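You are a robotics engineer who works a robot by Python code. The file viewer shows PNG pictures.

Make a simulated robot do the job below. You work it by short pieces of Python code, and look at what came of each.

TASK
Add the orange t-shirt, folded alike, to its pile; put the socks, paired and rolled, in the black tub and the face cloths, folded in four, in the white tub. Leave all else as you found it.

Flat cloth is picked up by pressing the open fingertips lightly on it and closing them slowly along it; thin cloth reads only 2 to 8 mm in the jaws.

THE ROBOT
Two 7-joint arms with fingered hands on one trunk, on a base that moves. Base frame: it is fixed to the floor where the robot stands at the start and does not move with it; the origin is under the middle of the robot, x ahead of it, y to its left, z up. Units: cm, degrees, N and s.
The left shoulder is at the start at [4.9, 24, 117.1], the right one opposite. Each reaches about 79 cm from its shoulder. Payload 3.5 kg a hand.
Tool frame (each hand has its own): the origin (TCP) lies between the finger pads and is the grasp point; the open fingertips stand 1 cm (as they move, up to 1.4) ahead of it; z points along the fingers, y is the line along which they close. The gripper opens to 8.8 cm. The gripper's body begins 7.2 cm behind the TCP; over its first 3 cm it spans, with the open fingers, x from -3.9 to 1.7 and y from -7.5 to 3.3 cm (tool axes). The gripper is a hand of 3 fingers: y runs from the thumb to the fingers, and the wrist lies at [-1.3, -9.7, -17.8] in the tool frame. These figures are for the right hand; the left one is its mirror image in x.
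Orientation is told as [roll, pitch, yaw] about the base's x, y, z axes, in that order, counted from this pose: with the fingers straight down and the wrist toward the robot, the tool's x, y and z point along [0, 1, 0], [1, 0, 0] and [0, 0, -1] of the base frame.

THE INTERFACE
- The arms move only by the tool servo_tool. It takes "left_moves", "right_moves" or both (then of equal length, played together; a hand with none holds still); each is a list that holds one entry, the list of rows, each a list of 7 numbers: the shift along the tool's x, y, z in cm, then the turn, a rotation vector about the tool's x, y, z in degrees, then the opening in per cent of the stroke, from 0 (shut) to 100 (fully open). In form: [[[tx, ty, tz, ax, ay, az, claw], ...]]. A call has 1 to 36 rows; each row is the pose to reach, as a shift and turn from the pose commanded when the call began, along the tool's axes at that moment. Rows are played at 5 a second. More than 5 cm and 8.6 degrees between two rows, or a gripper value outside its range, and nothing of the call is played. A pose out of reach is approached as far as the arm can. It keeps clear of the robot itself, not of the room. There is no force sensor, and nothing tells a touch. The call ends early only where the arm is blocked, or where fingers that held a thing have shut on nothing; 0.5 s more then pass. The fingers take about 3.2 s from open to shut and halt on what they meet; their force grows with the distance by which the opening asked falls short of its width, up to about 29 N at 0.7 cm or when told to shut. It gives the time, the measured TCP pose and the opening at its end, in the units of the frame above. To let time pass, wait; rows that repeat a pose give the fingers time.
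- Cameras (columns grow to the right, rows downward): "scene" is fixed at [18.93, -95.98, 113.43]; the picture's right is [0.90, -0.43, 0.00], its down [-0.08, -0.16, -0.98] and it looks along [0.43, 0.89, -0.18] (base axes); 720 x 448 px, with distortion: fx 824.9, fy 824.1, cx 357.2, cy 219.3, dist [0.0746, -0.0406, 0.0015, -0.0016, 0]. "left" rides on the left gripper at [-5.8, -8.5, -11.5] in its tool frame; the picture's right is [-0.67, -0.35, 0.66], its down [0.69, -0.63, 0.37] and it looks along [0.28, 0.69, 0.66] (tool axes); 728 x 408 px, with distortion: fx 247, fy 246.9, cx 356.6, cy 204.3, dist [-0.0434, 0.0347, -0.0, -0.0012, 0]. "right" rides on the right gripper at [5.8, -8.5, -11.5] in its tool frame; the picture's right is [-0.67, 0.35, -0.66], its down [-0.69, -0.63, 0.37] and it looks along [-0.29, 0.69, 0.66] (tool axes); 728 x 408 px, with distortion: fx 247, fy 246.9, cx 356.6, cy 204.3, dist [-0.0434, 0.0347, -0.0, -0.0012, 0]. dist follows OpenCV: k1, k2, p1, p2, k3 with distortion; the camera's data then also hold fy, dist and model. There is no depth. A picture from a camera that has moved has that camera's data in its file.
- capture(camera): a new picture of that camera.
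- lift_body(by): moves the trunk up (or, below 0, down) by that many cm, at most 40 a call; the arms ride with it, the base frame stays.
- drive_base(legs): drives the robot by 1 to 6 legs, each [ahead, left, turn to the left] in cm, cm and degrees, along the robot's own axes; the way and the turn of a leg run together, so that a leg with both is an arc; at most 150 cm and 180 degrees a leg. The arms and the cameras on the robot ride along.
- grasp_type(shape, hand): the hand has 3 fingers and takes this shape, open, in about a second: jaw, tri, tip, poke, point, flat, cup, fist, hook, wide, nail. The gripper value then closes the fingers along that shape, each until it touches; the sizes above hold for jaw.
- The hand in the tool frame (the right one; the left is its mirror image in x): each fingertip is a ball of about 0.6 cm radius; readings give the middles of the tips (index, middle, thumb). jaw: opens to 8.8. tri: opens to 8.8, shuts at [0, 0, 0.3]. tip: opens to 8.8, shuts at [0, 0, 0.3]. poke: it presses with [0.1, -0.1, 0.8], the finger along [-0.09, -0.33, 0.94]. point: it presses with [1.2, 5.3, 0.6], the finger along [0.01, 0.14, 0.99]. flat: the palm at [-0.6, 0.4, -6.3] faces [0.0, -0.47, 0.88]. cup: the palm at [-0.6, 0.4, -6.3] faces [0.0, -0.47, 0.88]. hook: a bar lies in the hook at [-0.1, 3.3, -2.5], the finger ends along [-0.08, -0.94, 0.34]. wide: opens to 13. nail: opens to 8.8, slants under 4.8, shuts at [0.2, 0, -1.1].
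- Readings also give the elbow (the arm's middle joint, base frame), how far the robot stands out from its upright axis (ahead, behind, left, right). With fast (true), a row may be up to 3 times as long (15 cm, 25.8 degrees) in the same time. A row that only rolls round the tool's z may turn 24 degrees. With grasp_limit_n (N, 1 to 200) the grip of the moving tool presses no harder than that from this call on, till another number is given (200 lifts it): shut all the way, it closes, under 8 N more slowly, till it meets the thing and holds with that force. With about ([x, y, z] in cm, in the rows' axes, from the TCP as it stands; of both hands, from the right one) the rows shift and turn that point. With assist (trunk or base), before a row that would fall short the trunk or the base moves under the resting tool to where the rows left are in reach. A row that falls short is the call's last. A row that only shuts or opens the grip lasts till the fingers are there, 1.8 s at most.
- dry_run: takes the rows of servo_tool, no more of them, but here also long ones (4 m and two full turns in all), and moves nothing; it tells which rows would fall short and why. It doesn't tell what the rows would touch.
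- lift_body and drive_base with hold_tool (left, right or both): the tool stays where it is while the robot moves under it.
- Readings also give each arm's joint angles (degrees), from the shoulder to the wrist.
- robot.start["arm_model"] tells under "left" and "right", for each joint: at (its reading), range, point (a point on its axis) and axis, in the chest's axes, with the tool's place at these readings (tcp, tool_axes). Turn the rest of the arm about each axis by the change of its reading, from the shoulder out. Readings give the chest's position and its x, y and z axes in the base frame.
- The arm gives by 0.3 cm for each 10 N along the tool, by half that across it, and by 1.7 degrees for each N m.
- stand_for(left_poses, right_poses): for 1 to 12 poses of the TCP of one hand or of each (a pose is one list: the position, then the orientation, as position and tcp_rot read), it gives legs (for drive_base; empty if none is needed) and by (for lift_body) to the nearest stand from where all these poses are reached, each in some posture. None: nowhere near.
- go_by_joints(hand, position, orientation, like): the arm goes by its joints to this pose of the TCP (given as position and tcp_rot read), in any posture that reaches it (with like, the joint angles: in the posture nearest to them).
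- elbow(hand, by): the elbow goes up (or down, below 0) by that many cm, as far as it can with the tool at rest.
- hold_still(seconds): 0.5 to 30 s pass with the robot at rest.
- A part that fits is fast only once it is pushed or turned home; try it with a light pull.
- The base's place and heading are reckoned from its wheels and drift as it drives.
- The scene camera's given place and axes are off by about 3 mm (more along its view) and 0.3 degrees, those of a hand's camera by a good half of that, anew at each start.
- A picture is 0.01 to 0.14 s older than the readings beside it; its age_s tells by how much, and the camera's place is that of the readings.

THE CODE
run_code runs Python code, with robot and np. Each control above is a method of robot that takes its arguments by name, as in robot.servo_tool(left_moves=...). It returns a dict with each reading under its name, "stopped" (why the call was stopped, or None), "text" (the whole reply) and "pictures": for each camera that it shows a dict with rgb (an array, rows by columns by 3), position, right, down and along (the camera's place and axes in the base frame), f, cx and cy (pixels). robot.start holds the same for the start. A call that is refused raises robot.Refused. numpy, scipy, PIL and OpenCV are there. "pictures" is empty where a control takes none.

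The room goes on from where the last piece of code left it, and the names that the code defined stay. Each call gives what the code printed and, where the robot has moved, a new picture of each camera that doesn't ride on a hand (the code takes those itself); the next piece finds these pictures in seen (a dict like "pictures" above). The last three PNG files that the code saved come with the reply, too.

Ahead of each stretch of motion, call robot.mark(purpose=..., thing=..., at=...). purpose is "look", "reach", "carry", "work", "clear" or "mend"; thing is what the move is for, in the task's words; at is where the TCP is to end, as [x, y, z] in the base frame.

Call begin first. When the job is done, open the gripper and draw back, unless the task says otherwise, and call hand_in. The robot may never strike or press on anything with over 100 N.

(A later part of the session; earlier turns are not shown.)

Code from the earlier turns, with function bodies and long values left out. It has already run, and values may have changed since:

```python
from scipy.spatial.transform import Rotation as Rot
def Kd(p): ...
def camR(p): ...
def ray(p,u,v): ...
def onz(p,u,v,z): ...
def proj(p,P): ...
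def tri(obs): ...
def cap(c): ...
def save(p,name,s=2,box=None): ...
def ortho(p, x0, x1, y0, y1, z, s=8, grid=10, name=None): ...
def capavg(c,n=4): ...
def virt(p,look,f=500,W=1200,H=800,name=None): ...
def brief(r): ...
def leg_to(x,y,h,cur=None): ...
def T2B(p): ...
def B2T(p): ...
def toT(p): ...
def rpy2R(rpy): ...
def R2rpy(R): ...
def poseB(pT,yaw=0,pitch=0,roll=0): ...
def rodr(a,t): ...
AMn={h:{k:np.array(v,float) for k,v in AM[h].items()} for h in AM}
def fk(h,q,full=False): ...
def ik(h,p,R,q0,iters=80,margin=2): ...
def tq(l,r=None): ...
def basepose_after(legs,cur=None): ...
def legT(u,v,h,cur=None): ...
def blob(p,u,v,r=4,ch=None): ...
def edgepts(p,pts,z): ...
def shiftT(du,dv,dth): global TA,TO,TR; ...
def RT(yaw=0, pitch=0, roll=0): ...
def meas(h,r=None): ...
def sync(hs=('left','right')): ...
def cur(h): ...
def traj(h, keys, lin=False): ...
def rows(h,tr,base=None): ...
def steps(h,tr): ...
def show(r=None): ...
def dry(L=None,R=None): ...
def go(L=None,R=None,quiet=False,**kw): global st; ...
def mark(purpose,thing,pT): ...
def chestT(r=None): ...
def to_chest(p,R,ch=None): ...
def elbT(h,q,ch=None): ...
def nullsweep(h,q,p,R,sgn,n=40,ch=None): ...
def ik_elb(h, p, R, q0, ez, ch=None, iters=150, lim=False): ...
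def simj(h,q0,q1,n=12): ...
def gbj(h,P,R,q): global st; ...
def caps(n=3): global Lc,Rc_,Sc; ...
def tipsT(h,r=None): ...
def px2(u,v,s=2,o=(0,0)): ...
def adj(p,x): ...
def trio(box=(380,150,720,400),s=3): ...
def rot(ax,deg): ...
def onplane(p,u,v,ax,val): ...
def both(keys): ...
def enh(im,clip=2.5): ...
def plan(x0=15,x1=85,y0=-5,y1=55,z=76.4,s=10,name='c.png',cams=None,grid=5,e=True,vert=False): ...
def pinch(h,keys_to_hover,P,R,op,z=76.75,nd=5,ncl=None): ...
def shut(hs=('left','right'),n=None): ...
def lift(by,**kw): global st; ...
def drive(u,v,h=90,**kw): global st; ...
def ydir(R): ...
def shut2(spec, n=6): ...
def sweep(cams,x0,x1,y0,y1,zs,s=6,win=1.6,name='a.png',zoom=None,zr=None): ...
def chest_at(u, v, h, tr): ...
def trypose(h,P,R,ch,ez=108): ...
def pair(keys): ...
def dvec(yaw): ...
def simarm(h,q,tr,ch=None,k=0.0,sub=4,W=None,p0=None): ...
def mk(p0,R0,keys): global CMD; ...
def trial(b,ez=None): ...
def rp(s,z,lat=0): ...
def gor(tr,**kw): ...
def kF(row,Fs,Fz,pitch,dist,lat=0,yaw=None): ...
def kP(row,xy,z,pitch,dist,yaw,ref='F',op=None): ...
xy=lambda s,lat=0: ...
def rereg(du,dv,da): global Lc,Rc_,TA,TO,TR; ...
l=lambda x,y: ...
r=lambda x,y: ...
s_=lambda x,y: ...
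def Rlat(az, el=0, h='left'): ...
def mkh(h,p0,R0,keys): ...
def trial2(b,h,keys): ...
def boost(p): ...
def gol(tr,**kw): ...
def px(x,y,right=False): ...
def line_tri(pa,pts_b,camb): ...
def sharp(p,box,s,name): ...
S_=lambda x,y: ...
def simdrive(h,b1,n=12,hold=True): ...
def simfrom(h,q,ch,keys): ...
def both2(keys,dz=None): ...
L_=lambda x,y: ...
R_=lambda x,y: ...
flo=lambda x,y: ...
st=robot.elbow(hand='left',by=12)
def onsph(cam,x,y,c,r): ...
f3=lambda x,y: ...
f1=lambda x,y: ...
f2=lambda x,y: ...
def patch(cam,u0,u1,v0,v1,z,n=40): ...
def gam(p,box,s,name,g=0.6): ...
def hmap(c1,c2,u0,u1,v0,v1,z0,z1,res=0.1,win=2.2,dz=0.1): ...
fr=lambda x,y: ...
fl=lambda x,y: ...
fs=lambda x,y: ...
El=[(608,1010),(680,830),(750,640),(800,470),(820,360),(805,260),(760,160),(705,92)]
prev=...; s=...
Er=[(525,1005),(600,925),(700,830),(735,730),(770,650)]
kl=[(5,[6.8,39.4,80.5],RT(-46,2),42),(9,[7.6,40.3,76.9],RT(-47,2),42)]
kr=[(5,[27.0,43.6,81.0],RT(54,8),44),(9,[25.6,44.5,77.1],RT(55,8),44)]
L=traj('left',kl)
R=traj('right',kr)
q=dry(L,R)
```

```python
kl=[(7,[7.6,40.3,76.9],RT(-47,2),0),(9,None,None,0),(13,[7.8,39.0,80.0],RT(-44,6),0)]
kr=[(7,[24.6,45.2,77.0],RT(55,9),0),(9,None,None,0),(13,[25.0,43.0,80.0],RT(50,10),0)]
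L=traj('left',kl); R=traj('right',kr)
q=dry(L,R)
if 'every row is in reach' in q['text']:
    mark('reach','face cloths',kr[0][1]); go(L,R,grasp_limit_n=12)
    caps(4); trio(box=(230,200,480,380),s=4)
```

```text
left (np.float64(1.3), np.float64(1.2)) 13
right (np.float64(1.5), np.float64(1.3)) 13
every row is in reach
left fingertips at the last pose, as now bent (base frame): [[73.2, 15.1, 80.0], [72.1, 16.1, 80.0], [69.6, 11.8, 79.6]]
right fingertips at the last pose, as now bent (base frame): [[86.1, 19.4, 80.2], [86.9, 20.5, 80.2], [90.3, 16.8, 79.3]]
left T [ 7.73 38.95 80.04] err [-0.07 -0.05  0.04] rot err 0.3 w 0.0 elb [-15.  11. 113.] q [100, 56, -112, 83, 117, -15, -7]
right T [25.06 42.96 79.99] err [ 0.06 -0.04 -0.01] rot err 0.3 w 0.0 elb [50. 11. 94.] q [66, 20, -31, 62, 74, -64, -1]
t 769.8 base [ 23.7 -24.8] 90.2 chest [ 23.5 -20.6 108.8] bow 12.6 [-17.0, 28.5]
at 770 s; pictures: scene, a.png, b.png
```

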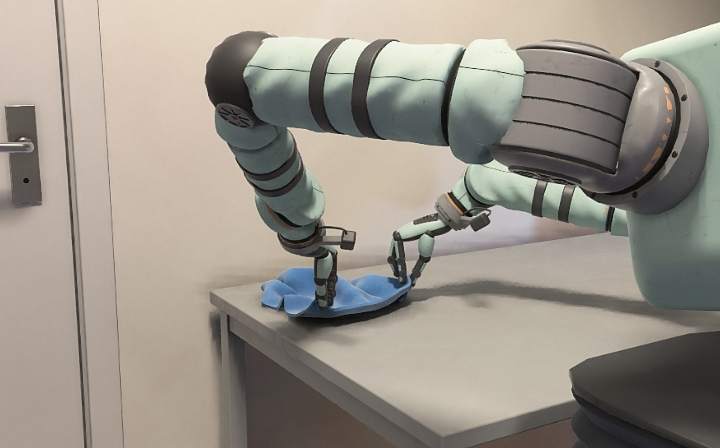

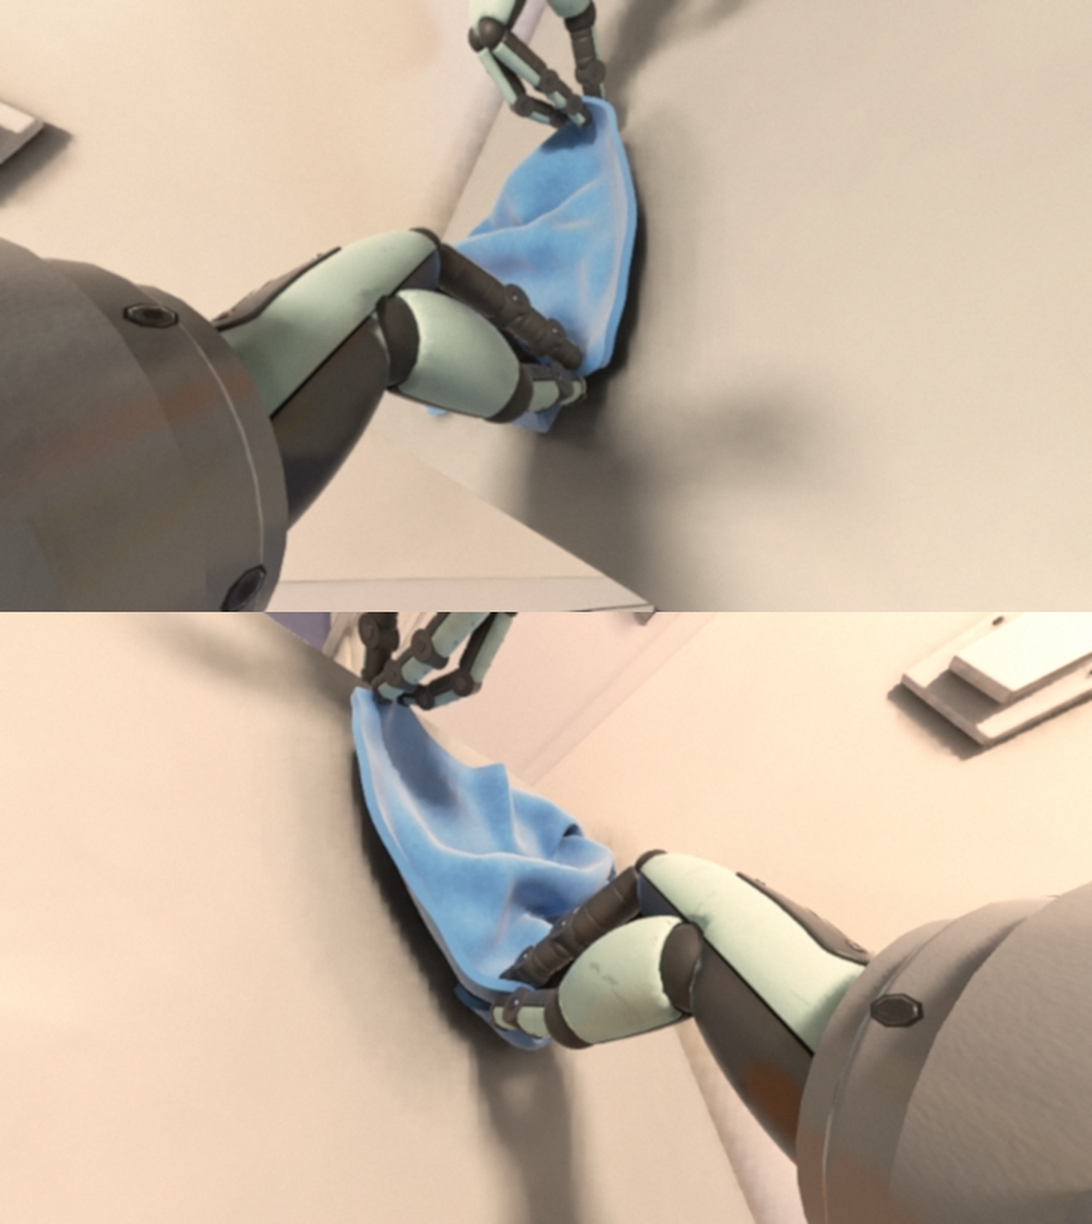

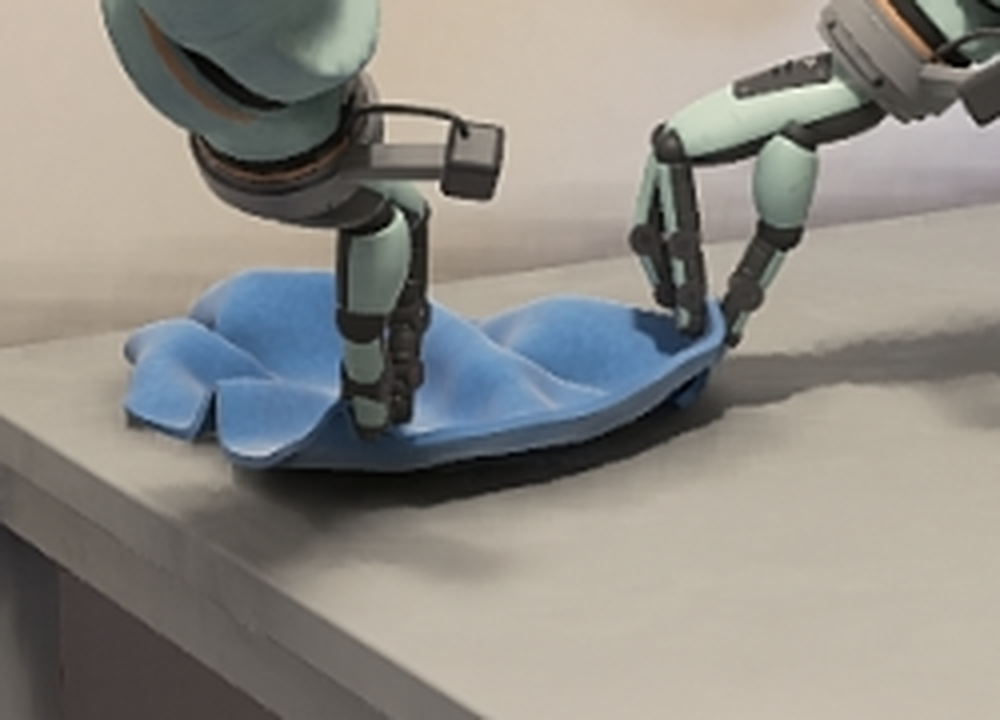

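```python
caps(8)
gam(Rc_,(270,190,400,310),8,'a.png',0.8); gam(Lc,(330,40,450,300),4,'b.png',0.8); gam(Sc,(350,255,430,325),12,'c.png',0.8)
```

```text
at 770 s; pictures: a.png, b.png, c.png
```

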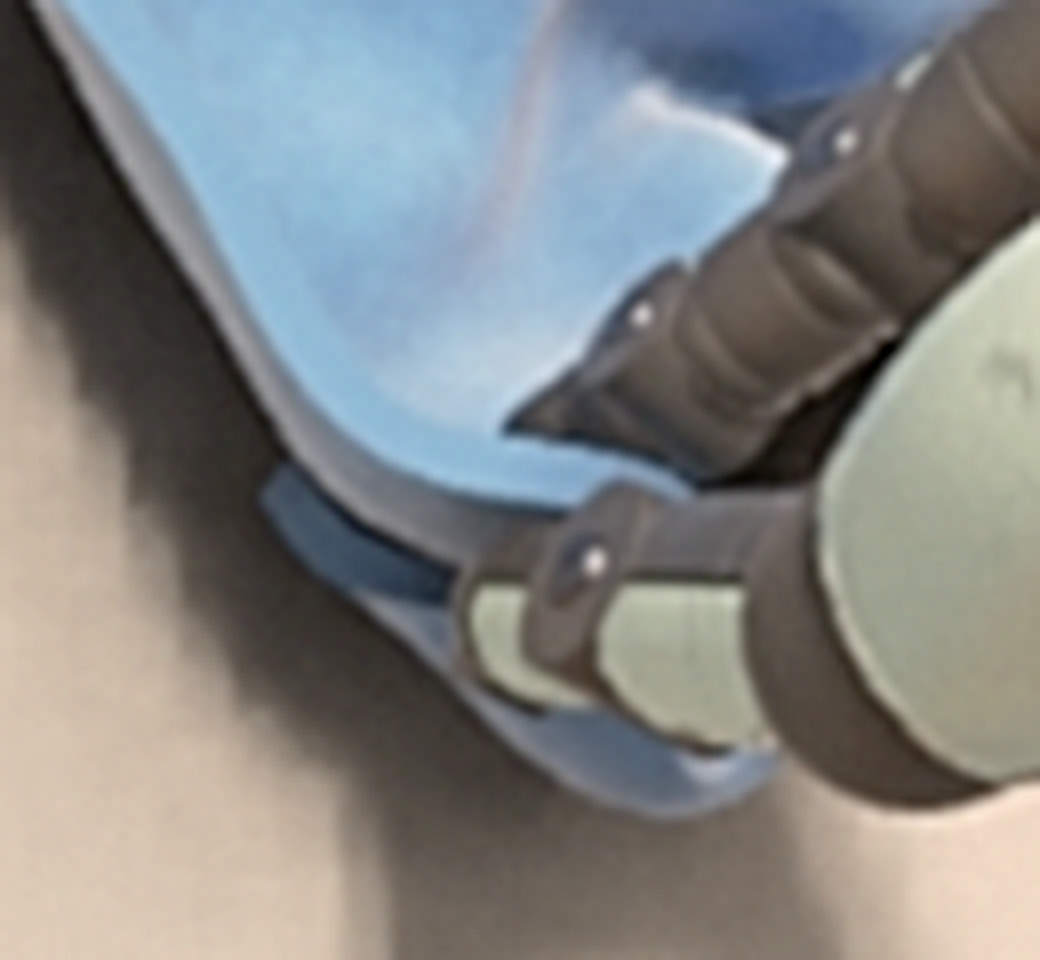

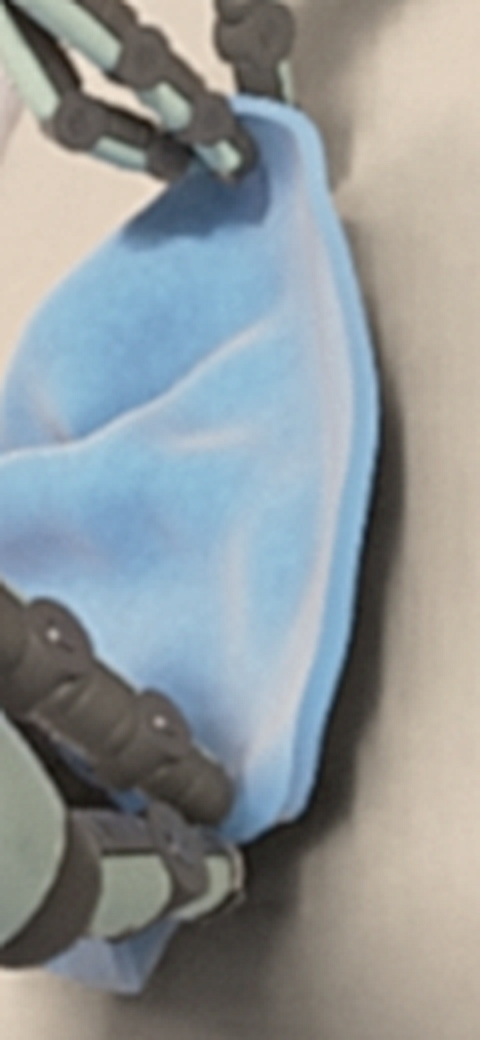

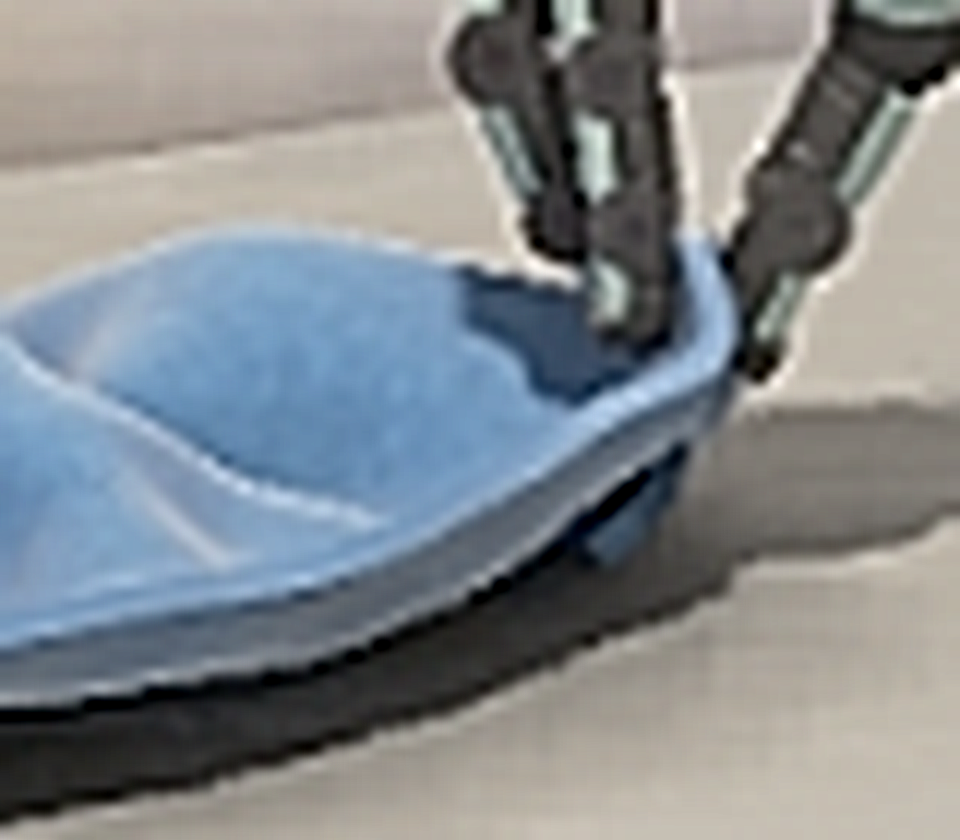

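```python
kl=[(5,[11,36,83],RT(-40,10),0),(12,[19,29,84],RT(-32,14),0)]
kr=[(5,[28.5,39,86],RT(42,12),0),(12,[36.8,30,89],RT(22,16),0)]
L=traj('left',kl); R=traj('right',kr)
print([round(float(np.linalg.norm(a[0]-b[0])),1) for a,b in zip(L,R)])
q=dry(L,R)
if 'every row is in reach' in q['text']:
    mark('mend','face cloths',kr[-1][1]); go(L,R)
    caps(4); trio(box=(280,200,560,380),s=4)
```

```text
[17.7, 17.8, 17.8, 17.9, 18.0, 18.1, 18.2, 18.3, 18.4, 18.4, 18.5, 18.5]
left (np.float64(1.8), np.float64(1.3)) 12
right (np.float64(2.1), np.float64(2.9)) 12
every row is in reach
left fingertips at the last pose, as now bent (base frame): [[83.5, 3.9, 83.8], [82.2, 5.0, 83.9], [82.6, 3.5, 83.6]]
right fingertips at the last pose, as now bent (base frame): [[100.1, 5.9, 88.7], [101.3, 6.4, 88.8], [100.9, 5.0, 88.4]]
left T [19.06 28.98 84.04] err [ 0.06 -0.02  0.04] rot err 0.2 w 0.0 elb [  0.  12. 125.] q [133, 32, -145, 115, 164, 42, -36]
right T [36.87 30.   88.99] err [ 0.07  0.   -0.01] rot err 0.1 w 0.0 elb [63.  2. 90.] q [43, 40, -22, 123, 58, -92, 58]
t 773.5 base [ 23.7 -24.8] 90.2 chest [ 23.6 -20.7 108.9] bow 12.5 [-17.0, 28.5]
at 773 s; pictures: scene, a.png, b.png
```

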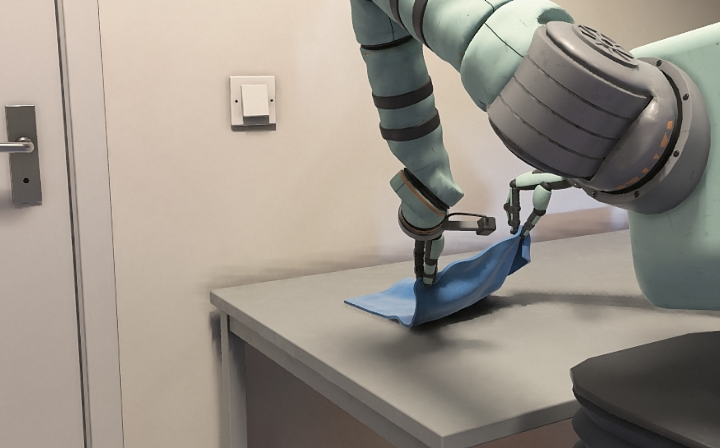

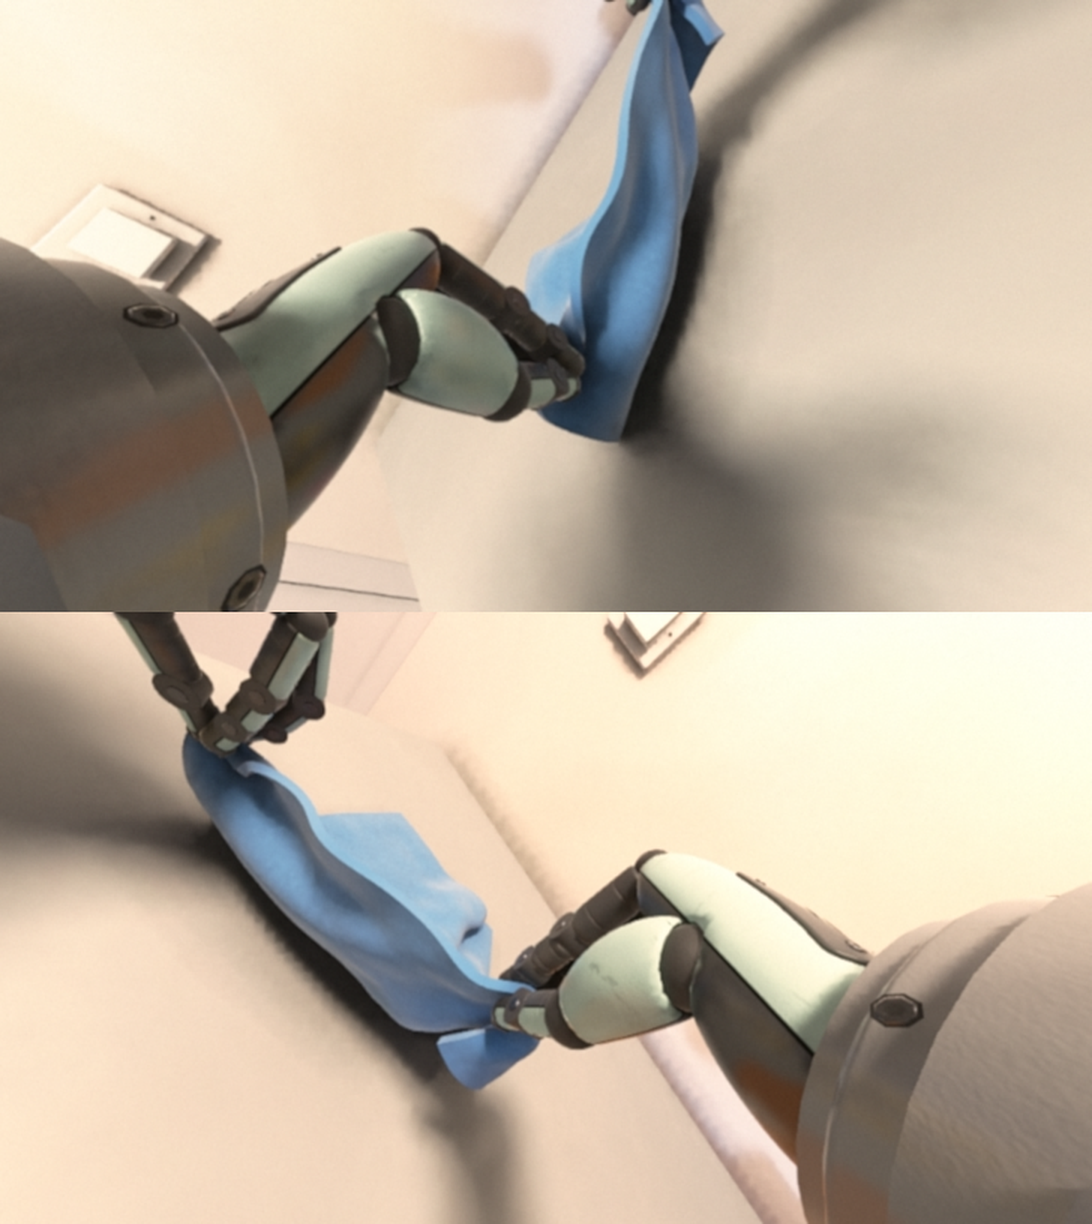

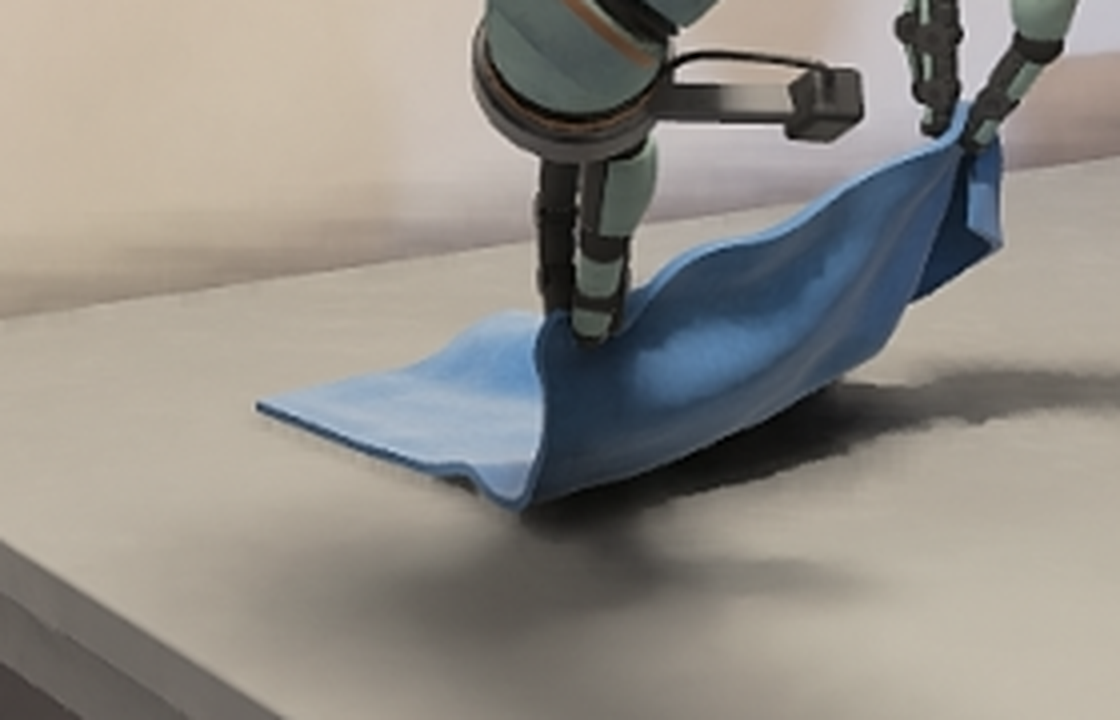

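```python
caps(6)
gam(Rc_,(250,200,400,340),7,'a.png',0.8); gam(Lc,(400,0,520,120),7,'b.png',0.8); gam(Sc,(480,210,560,310),10,'c.png',0.7)
```

```text
at 773 s; pictures: a.png, b.png, c.png
```

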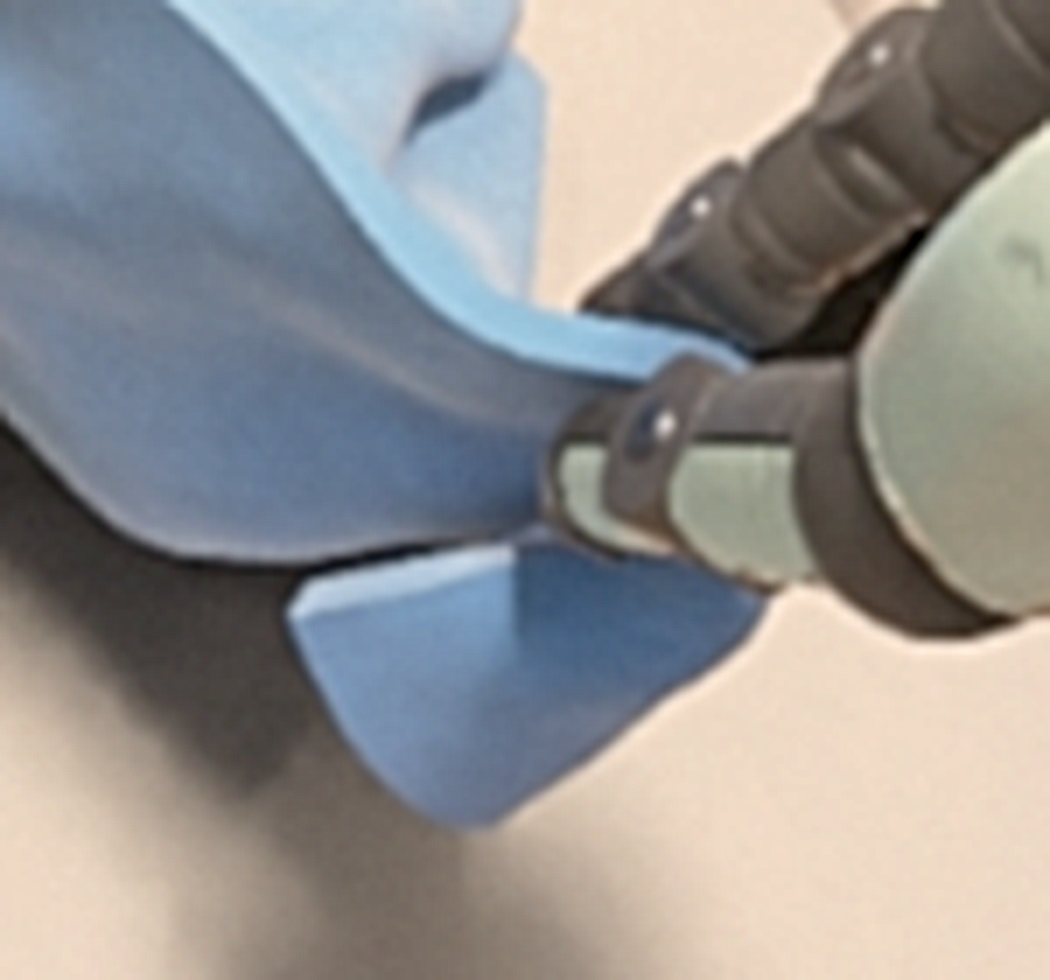

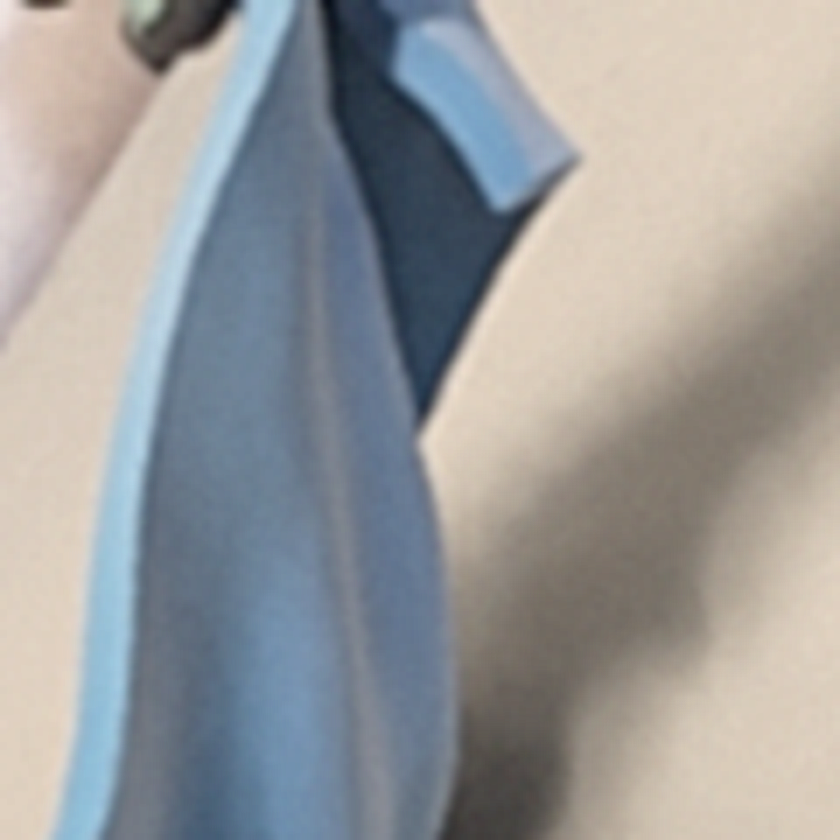

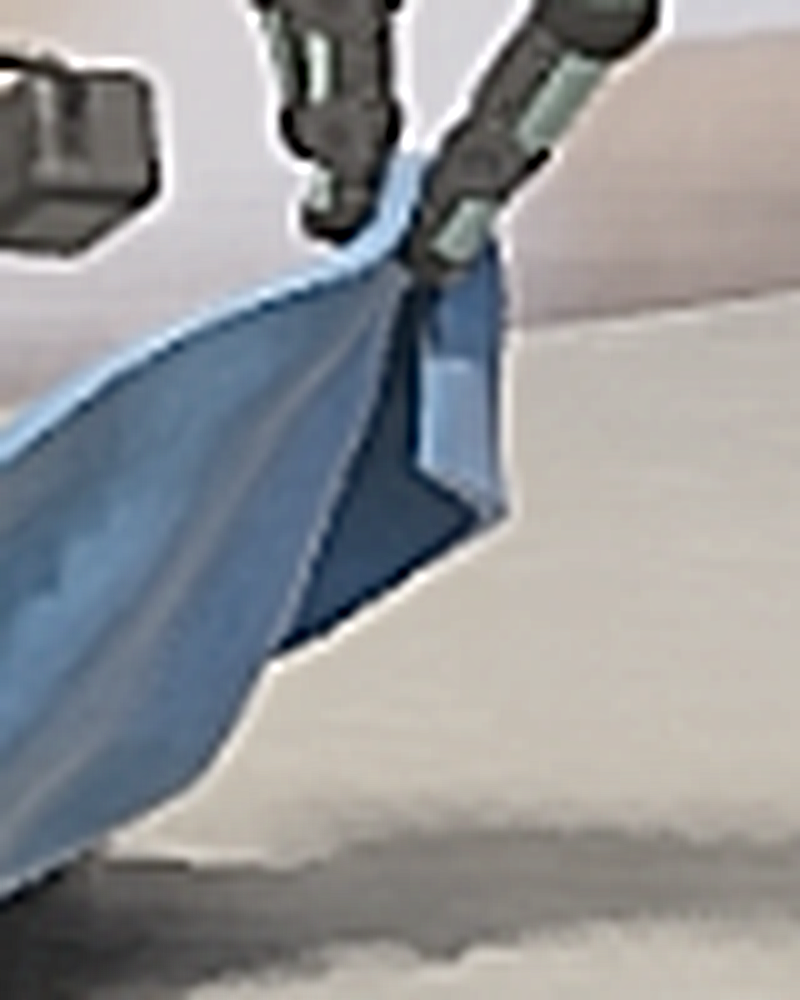

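```python
print(tri([(Rc_,250+295/7,200+610/7),(Lc,400+500/7,205/7),(Sc,480+42.5,210+46.5)]))
mark('mend','face cloths',[28.5,26.5,79.3])
st=robot.elbow(hand='left',by=-16); show()
kl=[(4,[19.6,29.5,82.0],RT(-32,16),0),(8,[16.5,28.0,81.2],RT(-32,18),0),(14,[10.8,25.5,80.5],RT(-32,20),0)]
kr=[(4,[37.6,30.6,83.6],RT(20,22),0),(8,[34.6,29.2,81.6],RT(16,28),0),(14,[28.8,26.6,79.6],RT(12,32),0)]
L=traj('left',kl); R=traj('right',kr)
print([round(float(np.linalg.norm(a[0]-b[0])),1) for a,b in zip(L,R)])
for h,tr in (('left',L),('right',R)):
    o=simarm(h,st[h+'_joint angles'],tr); print(h,[x[1].round(0).tolist() for x in o[::3]],round(max(x[2] for x in o),2),o[-1][0].round(0))
q=dry(L,R)
```

```text
(array([36.99909301, 28.85694964, 84.85342884]), array([0.1 , 0.15, 0.17]))
left T [19.07 28.97 84.06] err [ 0.07 -0.03  0.06] rot err 0.2 w 0.0 elb [  0.  12. 125.] q [133, 32, -145, 115, 164, 42, -36]
right T [36.88 29.99 89.  ] err [ 0.08 -0.01  0.  ] rot err 0.1 w 0.0 elb [63.  2. 90.] q [43, 40, -22, 123, 58, -92, 58]
t 773.9 base [ 23.7 -24.8] 90.2 chest [ 23.6 -20.7 108.9] bow 12.5 [-17.0, 28.5]
[18.4, 18.2, 18.2, 18.1, 18.1, 18.1, 18.1, 18.1, 18.1, 18.1, 18.1, 18.1, 18.1, 18.1]
left [[0.0, 12.0, 124.0], [0.0, 13.0, 123.0], [-2.0, 13.0, 122.0], [-4.0, 13.0, 121.0], [-8.0, 12.0, 120.0]] 0.54 [ 120.   49. -147.  124.  140.   58.  -46.]
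right [[63.0, 1.0, 88.0], [63.0, -3.0, 86.0], [61.0, -5.0, 83.0], [58.0, -6.0, 81.0], [55.0, -8.0, 80.0]] 0.0 [ 23.  17. -35. 119.  -2. -70.  60.]
left (np.float64(1.1), np.float64(0.5)) 14
right (np.float64(1.8), np.float64(1.8)) 14
every row is in reach
left fingertips at the last pose, as now bent (base frame): [[75.2, 0.0, 80.3], [74.2, 1.3, 80.5], [74.5, 0.0, 80.1]]
right fingertips at the last pose, as now bent (base frame): [[92.2, 2.3, 79.4], [93.5, 2.6, 79.5], [92.9, 1.4, 78.9]]
at 774 s; pictures: scene
```

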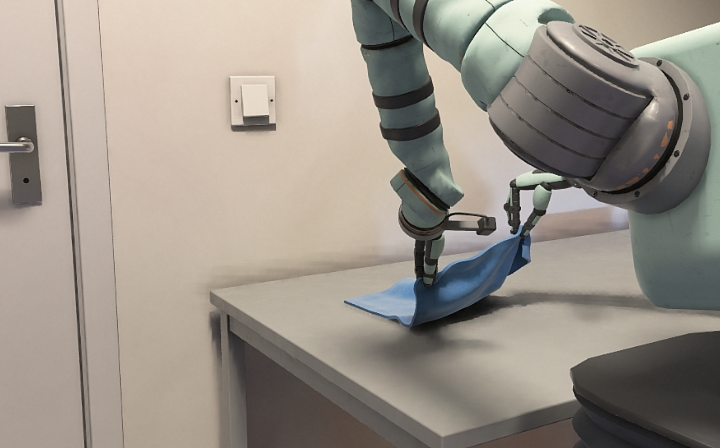

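```python
def nullwalk(h,q,dz,ch=None,n=400):
    ch=ch or chestT(); q=np.array(q,float); lo,hi=AMn[h]['range'].T
    a0,B0,pts,axs=fk(h,q,True); z0=(ch[0]+ch[1]@pts[3])[2]; prev=None
    for it in range(n):
        a,B,pts,axs=fk(h,q,True); z=(ch[0]+ch[1]@pts[3])[2]
        if (z-z0)*np.sign(dz)>=abs(dz): break
        J=np.array([np.r_[np.cross(axs[i],a-pts[i]),20*np.array(axs[i])] for i in range(7)]).T
        nv=np.linalg.svd(J)[2][-1]
        if prev is None:
            p2=fk(h,q+nv*0.5,True)[2][3]
            if ((ch[0]+ch[1]@p2)[2]-z)*dz<0: nv=-nv
        elif nv@prev<0: nv=-nv
        prev=nv; e=np.r_[a0-a,20*Rot.from_matrix(B0@B.T).as_rotvec()]
        q2=q+nv*1.0+np.degrees(np.linalg.pinv(J)@e)
        if (q2<lo-0.6).any() or (q2>hi+0.6).any(): break
        q=q2
    return q,(ch[0]+ch[1]@fk(h,q,True)[2][3])
q0=st['left_joint angles']
for P in ([19,29,84],[11,26,82],[11,30,82]):
  for yaw,pitch in [(-32,-15),(-32,-28),(-10,-15),(-10,-28),(0,0),(10,10),(-50,-20)]:
    t=traj('left',[(12,P,RT(yaw,pitch),0)]); o=simarm('left',q0,t); q1=o[-1][0]; q2,e=nullwalk('left',q1,-20)
    print(P,yaw,pitch,q1.round(0).astype(int).tolist(),o[-1][1].round(0),'err %.1f'%max(x[2] for x in o),'->',q2.round(0).astype(int).tolist(),e.round(0))
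```

```text
[19, 29, 84] -32 -15 [139, 21, -147, 95, 163, -12, 6] [  7.  10. 126.] err 5.1 -> [88, 41, -73, 96, 93, -79, 65] [ -9.  14. 106.]
[19, 29, 84] -32 -28 [133, 21, -144, 82, 164, -39, 16] [  6.  12. 124.] err 5.1 -> [85, 34, -64, 82, 105, -102, 63] [ -6.  14. 104.]
[19, 29, 84] -10 -15 [145, 13, -147, 97, 163, -11, 35] [ 11.   8. 127.] err 10.0 -> [92, 37, -77, 99, 92, -83, 94] [ -6.  15. 107.]
[19, 29, 84] -10 -28 [135, 19, -147, 83, 164, -37, 39] [  7.  11. 124.] err 7.8 -> [85, 35, -66, 84, 105, -104, 87] [ -7.  14. 104.]
[19, 29, 84] 0 0 [156, -5, -147, 112, 164, 15, 43] [ 20.   1. 127.] err 16.3 -> [157, -6, -148, 112, 160, 15, 48] [ 20.   1. 127.]
[19, 29, 84] 10 10 [166, -23, -147, 115, 164, 17, 69] [ 27.  -5. 123.] err 19.0 -> [166, -23, -147, 115, 162, 17, 72] [ 27.  -6. 123.]
[19, 29, 84] -50 -20 [134, 25, -143, 88, 164, -26, -9] [  4.  12. 125.] err 1.8 -> [85, 40, -67, 89, 101, -88, 42] [ -9.  14. 104.]
[11, 26, 82] -32 -15 [139, 30, -147, 109, 164, 0, -10] [  2.  10. 128.] err 8.2 -> [87, 53, -76, 110, 90, -68, 62] [-15.  12. 108.]
[11, 26, 82] -32 -28 [135, 29, -147, 97, 159, -26, 8] [  2.  11. 126.] err 6.7 -> [84, 48, -71, 98, 105, -89, 60] [-13.  12. 105.]
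[11, 26, 82] -10 -15 [145, 21, -147, 113, 164, 4, 16] [  7.   8. 129.] err 13.5 -> [145, 21, -147, 113, 164, 4, 16] [  7.   8. 129.]
[11, 26, 82] -10 -28 [137, 27, -147, 99, 158, -24, 32] [  3.  11. 126.] err 9.8 -> [86, 47, -73, 100, 105, -89, 83] [-12.  13. 106.]
[11, 26, 82] 0 0 [150, 10, -147, 126, 164, 34, 13] [ 13.   6. 129.] err 17.6 -> [150, 10, -147, 126, 165, 34, 12] [ 13.   6. 129.]
[11, 26, 82] 10 10 [155, -7, -147, 132, 164, 46, 27] [ 21.   1. 126.] err 20.3 -> [156, -9, -148, 131, 162, 46, 30] [ 22.   1. 126.]
[11, 26, 82] -50 -20 [135, 34, -147, 101, 162, -15, -21] [ -1.  11. 126.] err 3.3 -> [82, 53, -71, 103, 100, -77, 38] [-15.  11. 106.]
[11, 30, 82] -32 -15 [134, 31, -147, 98, 163, -9, -7] [  1.  12. 126.] err 6.2 -> [83, 50, -70, 99, 93, -73, 54] [-14.  12. 105.]
[11, 30, 82] -32 -28 [130, 30, -147, 85, 162, -34, 7] [  1.  13. 123.] err 5.8 -> [79, 44, -63, 86, 104, -97, 54] [-12.  12. 103.]
[11, 30, 82] -10 -15 [141, 23, -147, 102, 163, -5, 19] [  6.  10. 128.] err 12.8 -> [89, 45, -76, 103, 90, -74, 85] [-11.  13. 107.]
[11, 30, 82] -10 -28 [131, 29, -147, 87, 158, -33, 32] [  2.  12. 124.] err 9.2 -> [81, 44, -64, 88, 103, -98, 77] [-12.  12. 103.]
[11, 30, 82] 0 0 [148, 11, -147, 118, 164, 27, 15] [ 12.   7. 129.] err 19.2 -> [148, 12, -147, 118, 165, 27, 14] [ 12.   7. 129.]
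[11, 30, 82] 10 10 [153, -4, -147, 126, 164, 41, 25] [ 19.   3. 127.] err 22.8 -> [154, -5, -147, 125, 163, 41, 28] [ 20.   2. 127.]
[11, 30, 82] -50 -20 [130, 34, -147, 90, 164, -24, -21] [ -1.  12. 124.] err 1.9 -> [78, 49, -64, 91, 102, -84, 32] [-14.  11. 104.]
at 774 s; pictures: none, as the robot has not moved
```

```python
kl=[(8,[19,29.8,83],RT(-53,-18),0)]
kr=[(8,[37.4,30.6,84.6],RT(20,20),0)]
L=traj('left',kl); R=traj('right',kr)
q=dry(L,R)
if 'every row is in reach' in q['text']:
    mark('mend','face cloths',kr[-1][1]); go(L,R)
    if st['left_joint angles'][5]<0:
        st=robot.elbow(hand='left',by=-24); st=robot.elbow(hand='right',by=10); show()
    caps(3); trio(box=(280,200,560,380),s=4)
```

```text
left (np.float64(0.2), np.float64(4.8)) 8
right (np.float64(0.6), np.float64(0.6)) 8
every row is in reach
left fingertips at the last pose, as now bent (base frame): [[83.0, 4.3, 82.9], [82.5, 5.9, 82.6], [82.3, 4.5, 82.9]]
right fingertips at the last pose, as now bent (base frame): [[100.6, 6.5, 84.3], [101.9, 7.0, 84.4], [101.5, 5.6, 84.0]]
left T [19.05 29.8  82.96] err [ 0.05 -0.   -0.04] rot err 0.3 w 0.0 elb [  2.  12. 124.] q [131, 27, -140, 88, 157, -25, -8]
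right T [37.42 30.57 84.59] err [ 0.02 -0.03 -0.01] rot err 0.2 w 0.0 elb [63. -2. 87.] q [36, 38, -24, 121, 44, -80, 54]
t 776.6 base [ 23.7 -24.8] 90.2 chest [ 23.6 -20.7 108.9] bow 12.5 [-17.0, 28.5]
left T [19.02 29.78 82.99] err [ 0.02 -0.02 -0.01] rot err 0.2 w 0.0 elb [-8. 12. 99.] q [74, 34, -51, 88, 95, -99, 38]
right T [37.44 30.56 84.6 ] err [ 0.04 -0.04  0.  ] rot err 0.3 w 0.0 elb [69.  2. 96.] q [50, 57, -46, 122, 40, -69, 75]
t 779.7 base [ 23.7 -24.8] 90.2 chest [ 23.6 -20.7 108.9] bow 12.5 [-17.0, 28.5]
at 780 s; pictures: scene, a.png, b.png
```

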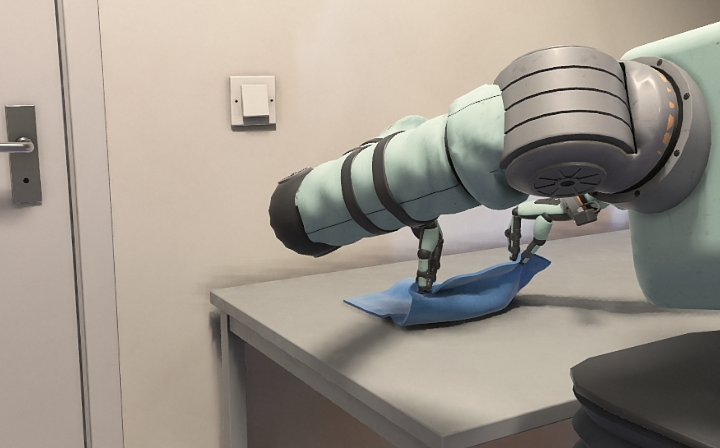

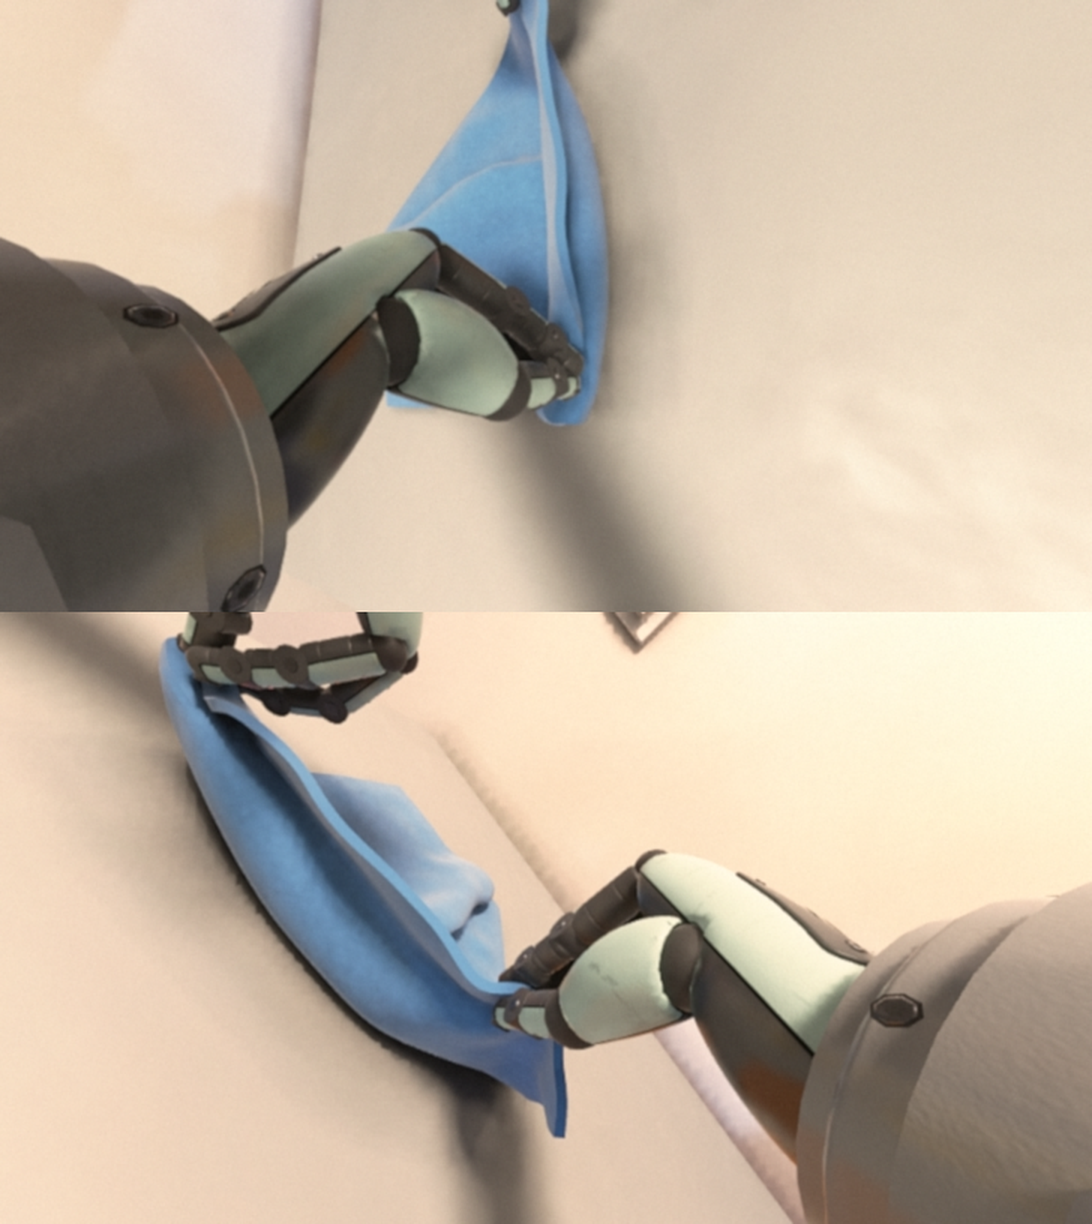

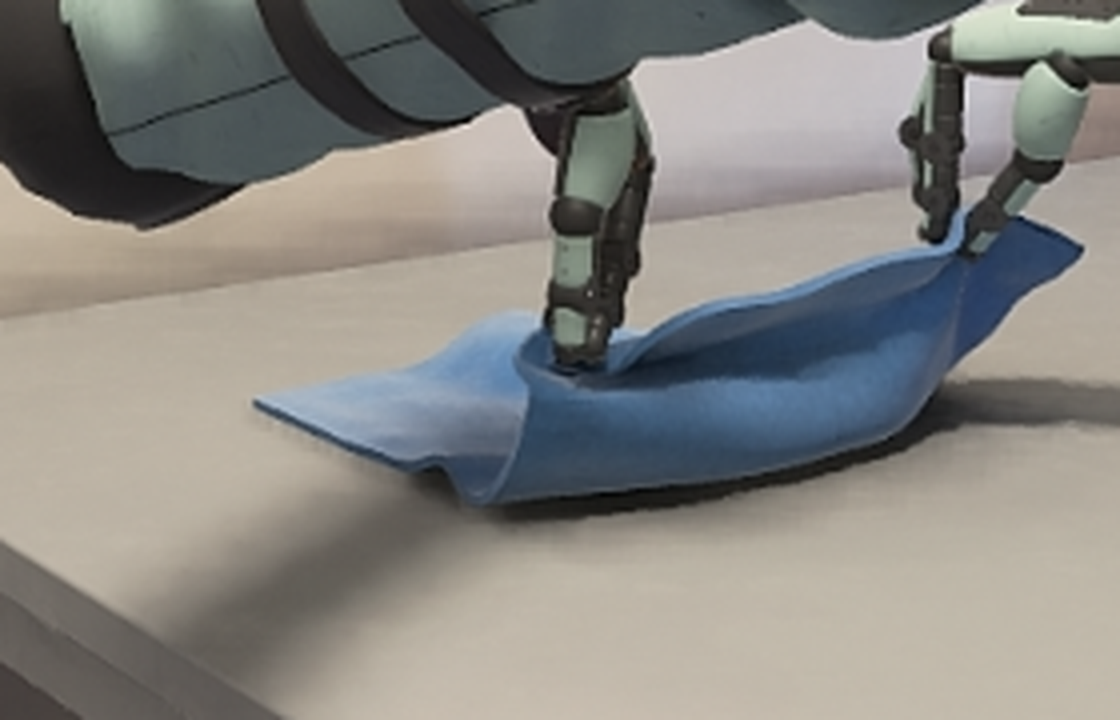

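```python
kl=[(5,[18.8,25.0,81.8],RT(-42,2),0),(10,[18.4,21.5,79.2],RT(-32,18),0)]
kr=[(5,[36.9,25.5,82.0],RT(12,24),0),(10,[36.4,21.8,77.9],RT(6,28),0),(14,[36.4,20.6,78.0],RT(6,28),34),(17,[37.0,18.0,79.0],RT(10,22),42),(21,[40,18.0,82.5],RT(28,8),42)]
L=traj('left',kl); R=traj('right',kr)
for h,tr in (('left',L),('right',R)):
    o=simarm(h,st[h+'_joint angles'],tr); print(h,[x[1].round(0).tolist() for x in o[::3]],round(max(x[2] for x in o),2),o[-1][0].round(0))
q=dry(L+[L[-1]]*11,R)
if 'every row is in reach' in q['text']:
    mark('mend','face cloths',kr[1][1]); go(L,R)
    caps(4); trio(box=(330,200,640,380),s=3.5); plan(10,55,10,55,z=76.4,s=14,name='c.png')
```

```text
left [[-10.0, 11.0, 98.0], [-14.0, 8.0, 94.0], [-15.0, 3.0, 91.0], [-16.0, -2.0, 87.0]] 0.0 [ 36.  40. -45. 127.  33. -75.  62.]
right [[69.0, 2.0, 95.0], [68.0, -1.0, 92.0], [67.0, -3.0, 89.0], [66.0, -6.0, 87.0], [66.0, -6.0, 86.0], [67.0, -7.0, 87.0], [71.0, -4.0, 93.0]] 0.0 [ 40.  70. -44. 140.  52. -73.  73.]
left (np.float64(1.1), np.float64(4.6)) 21
right (np.float64(1.5), np.float64(5.7)) 21
every row is in reach
left fingertips at the last pose, as now bent (base frame): [[83.0, -3.8, 79.0], [81.9, -2.5, 79.1], [82.2, -3.8, 78.9]]
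right fingertips at the last pose, as now bent (base frame): [[103.7, -6.1, 82.1], [104.8, -5.5, 82.2], [104.7, -6.9, 82.0]]
left T [18.39 21.44 79.18] err [-0.01 -0.06 -0.02] rot err 0.4 w 0.0 elb [-16.  -2.  87.] q [36, 40, -46, 128, 33, -76, 63]
right T [40.02 17.99 82.58] err [ 0.02 -0.01  0.08] rot err 0.2 w 3.5 elb [73. -3. 99.] q [39, 70, -43, 141, 52, -73, 73]
t 784.4 base [ 23.7 -24.8] 90.2 chest [ 23.6 -20.8 108.9] bow 12.5 [-17.0, 28.5]
at 784 s; pictures: scene, a.png, b.png, c.png
```

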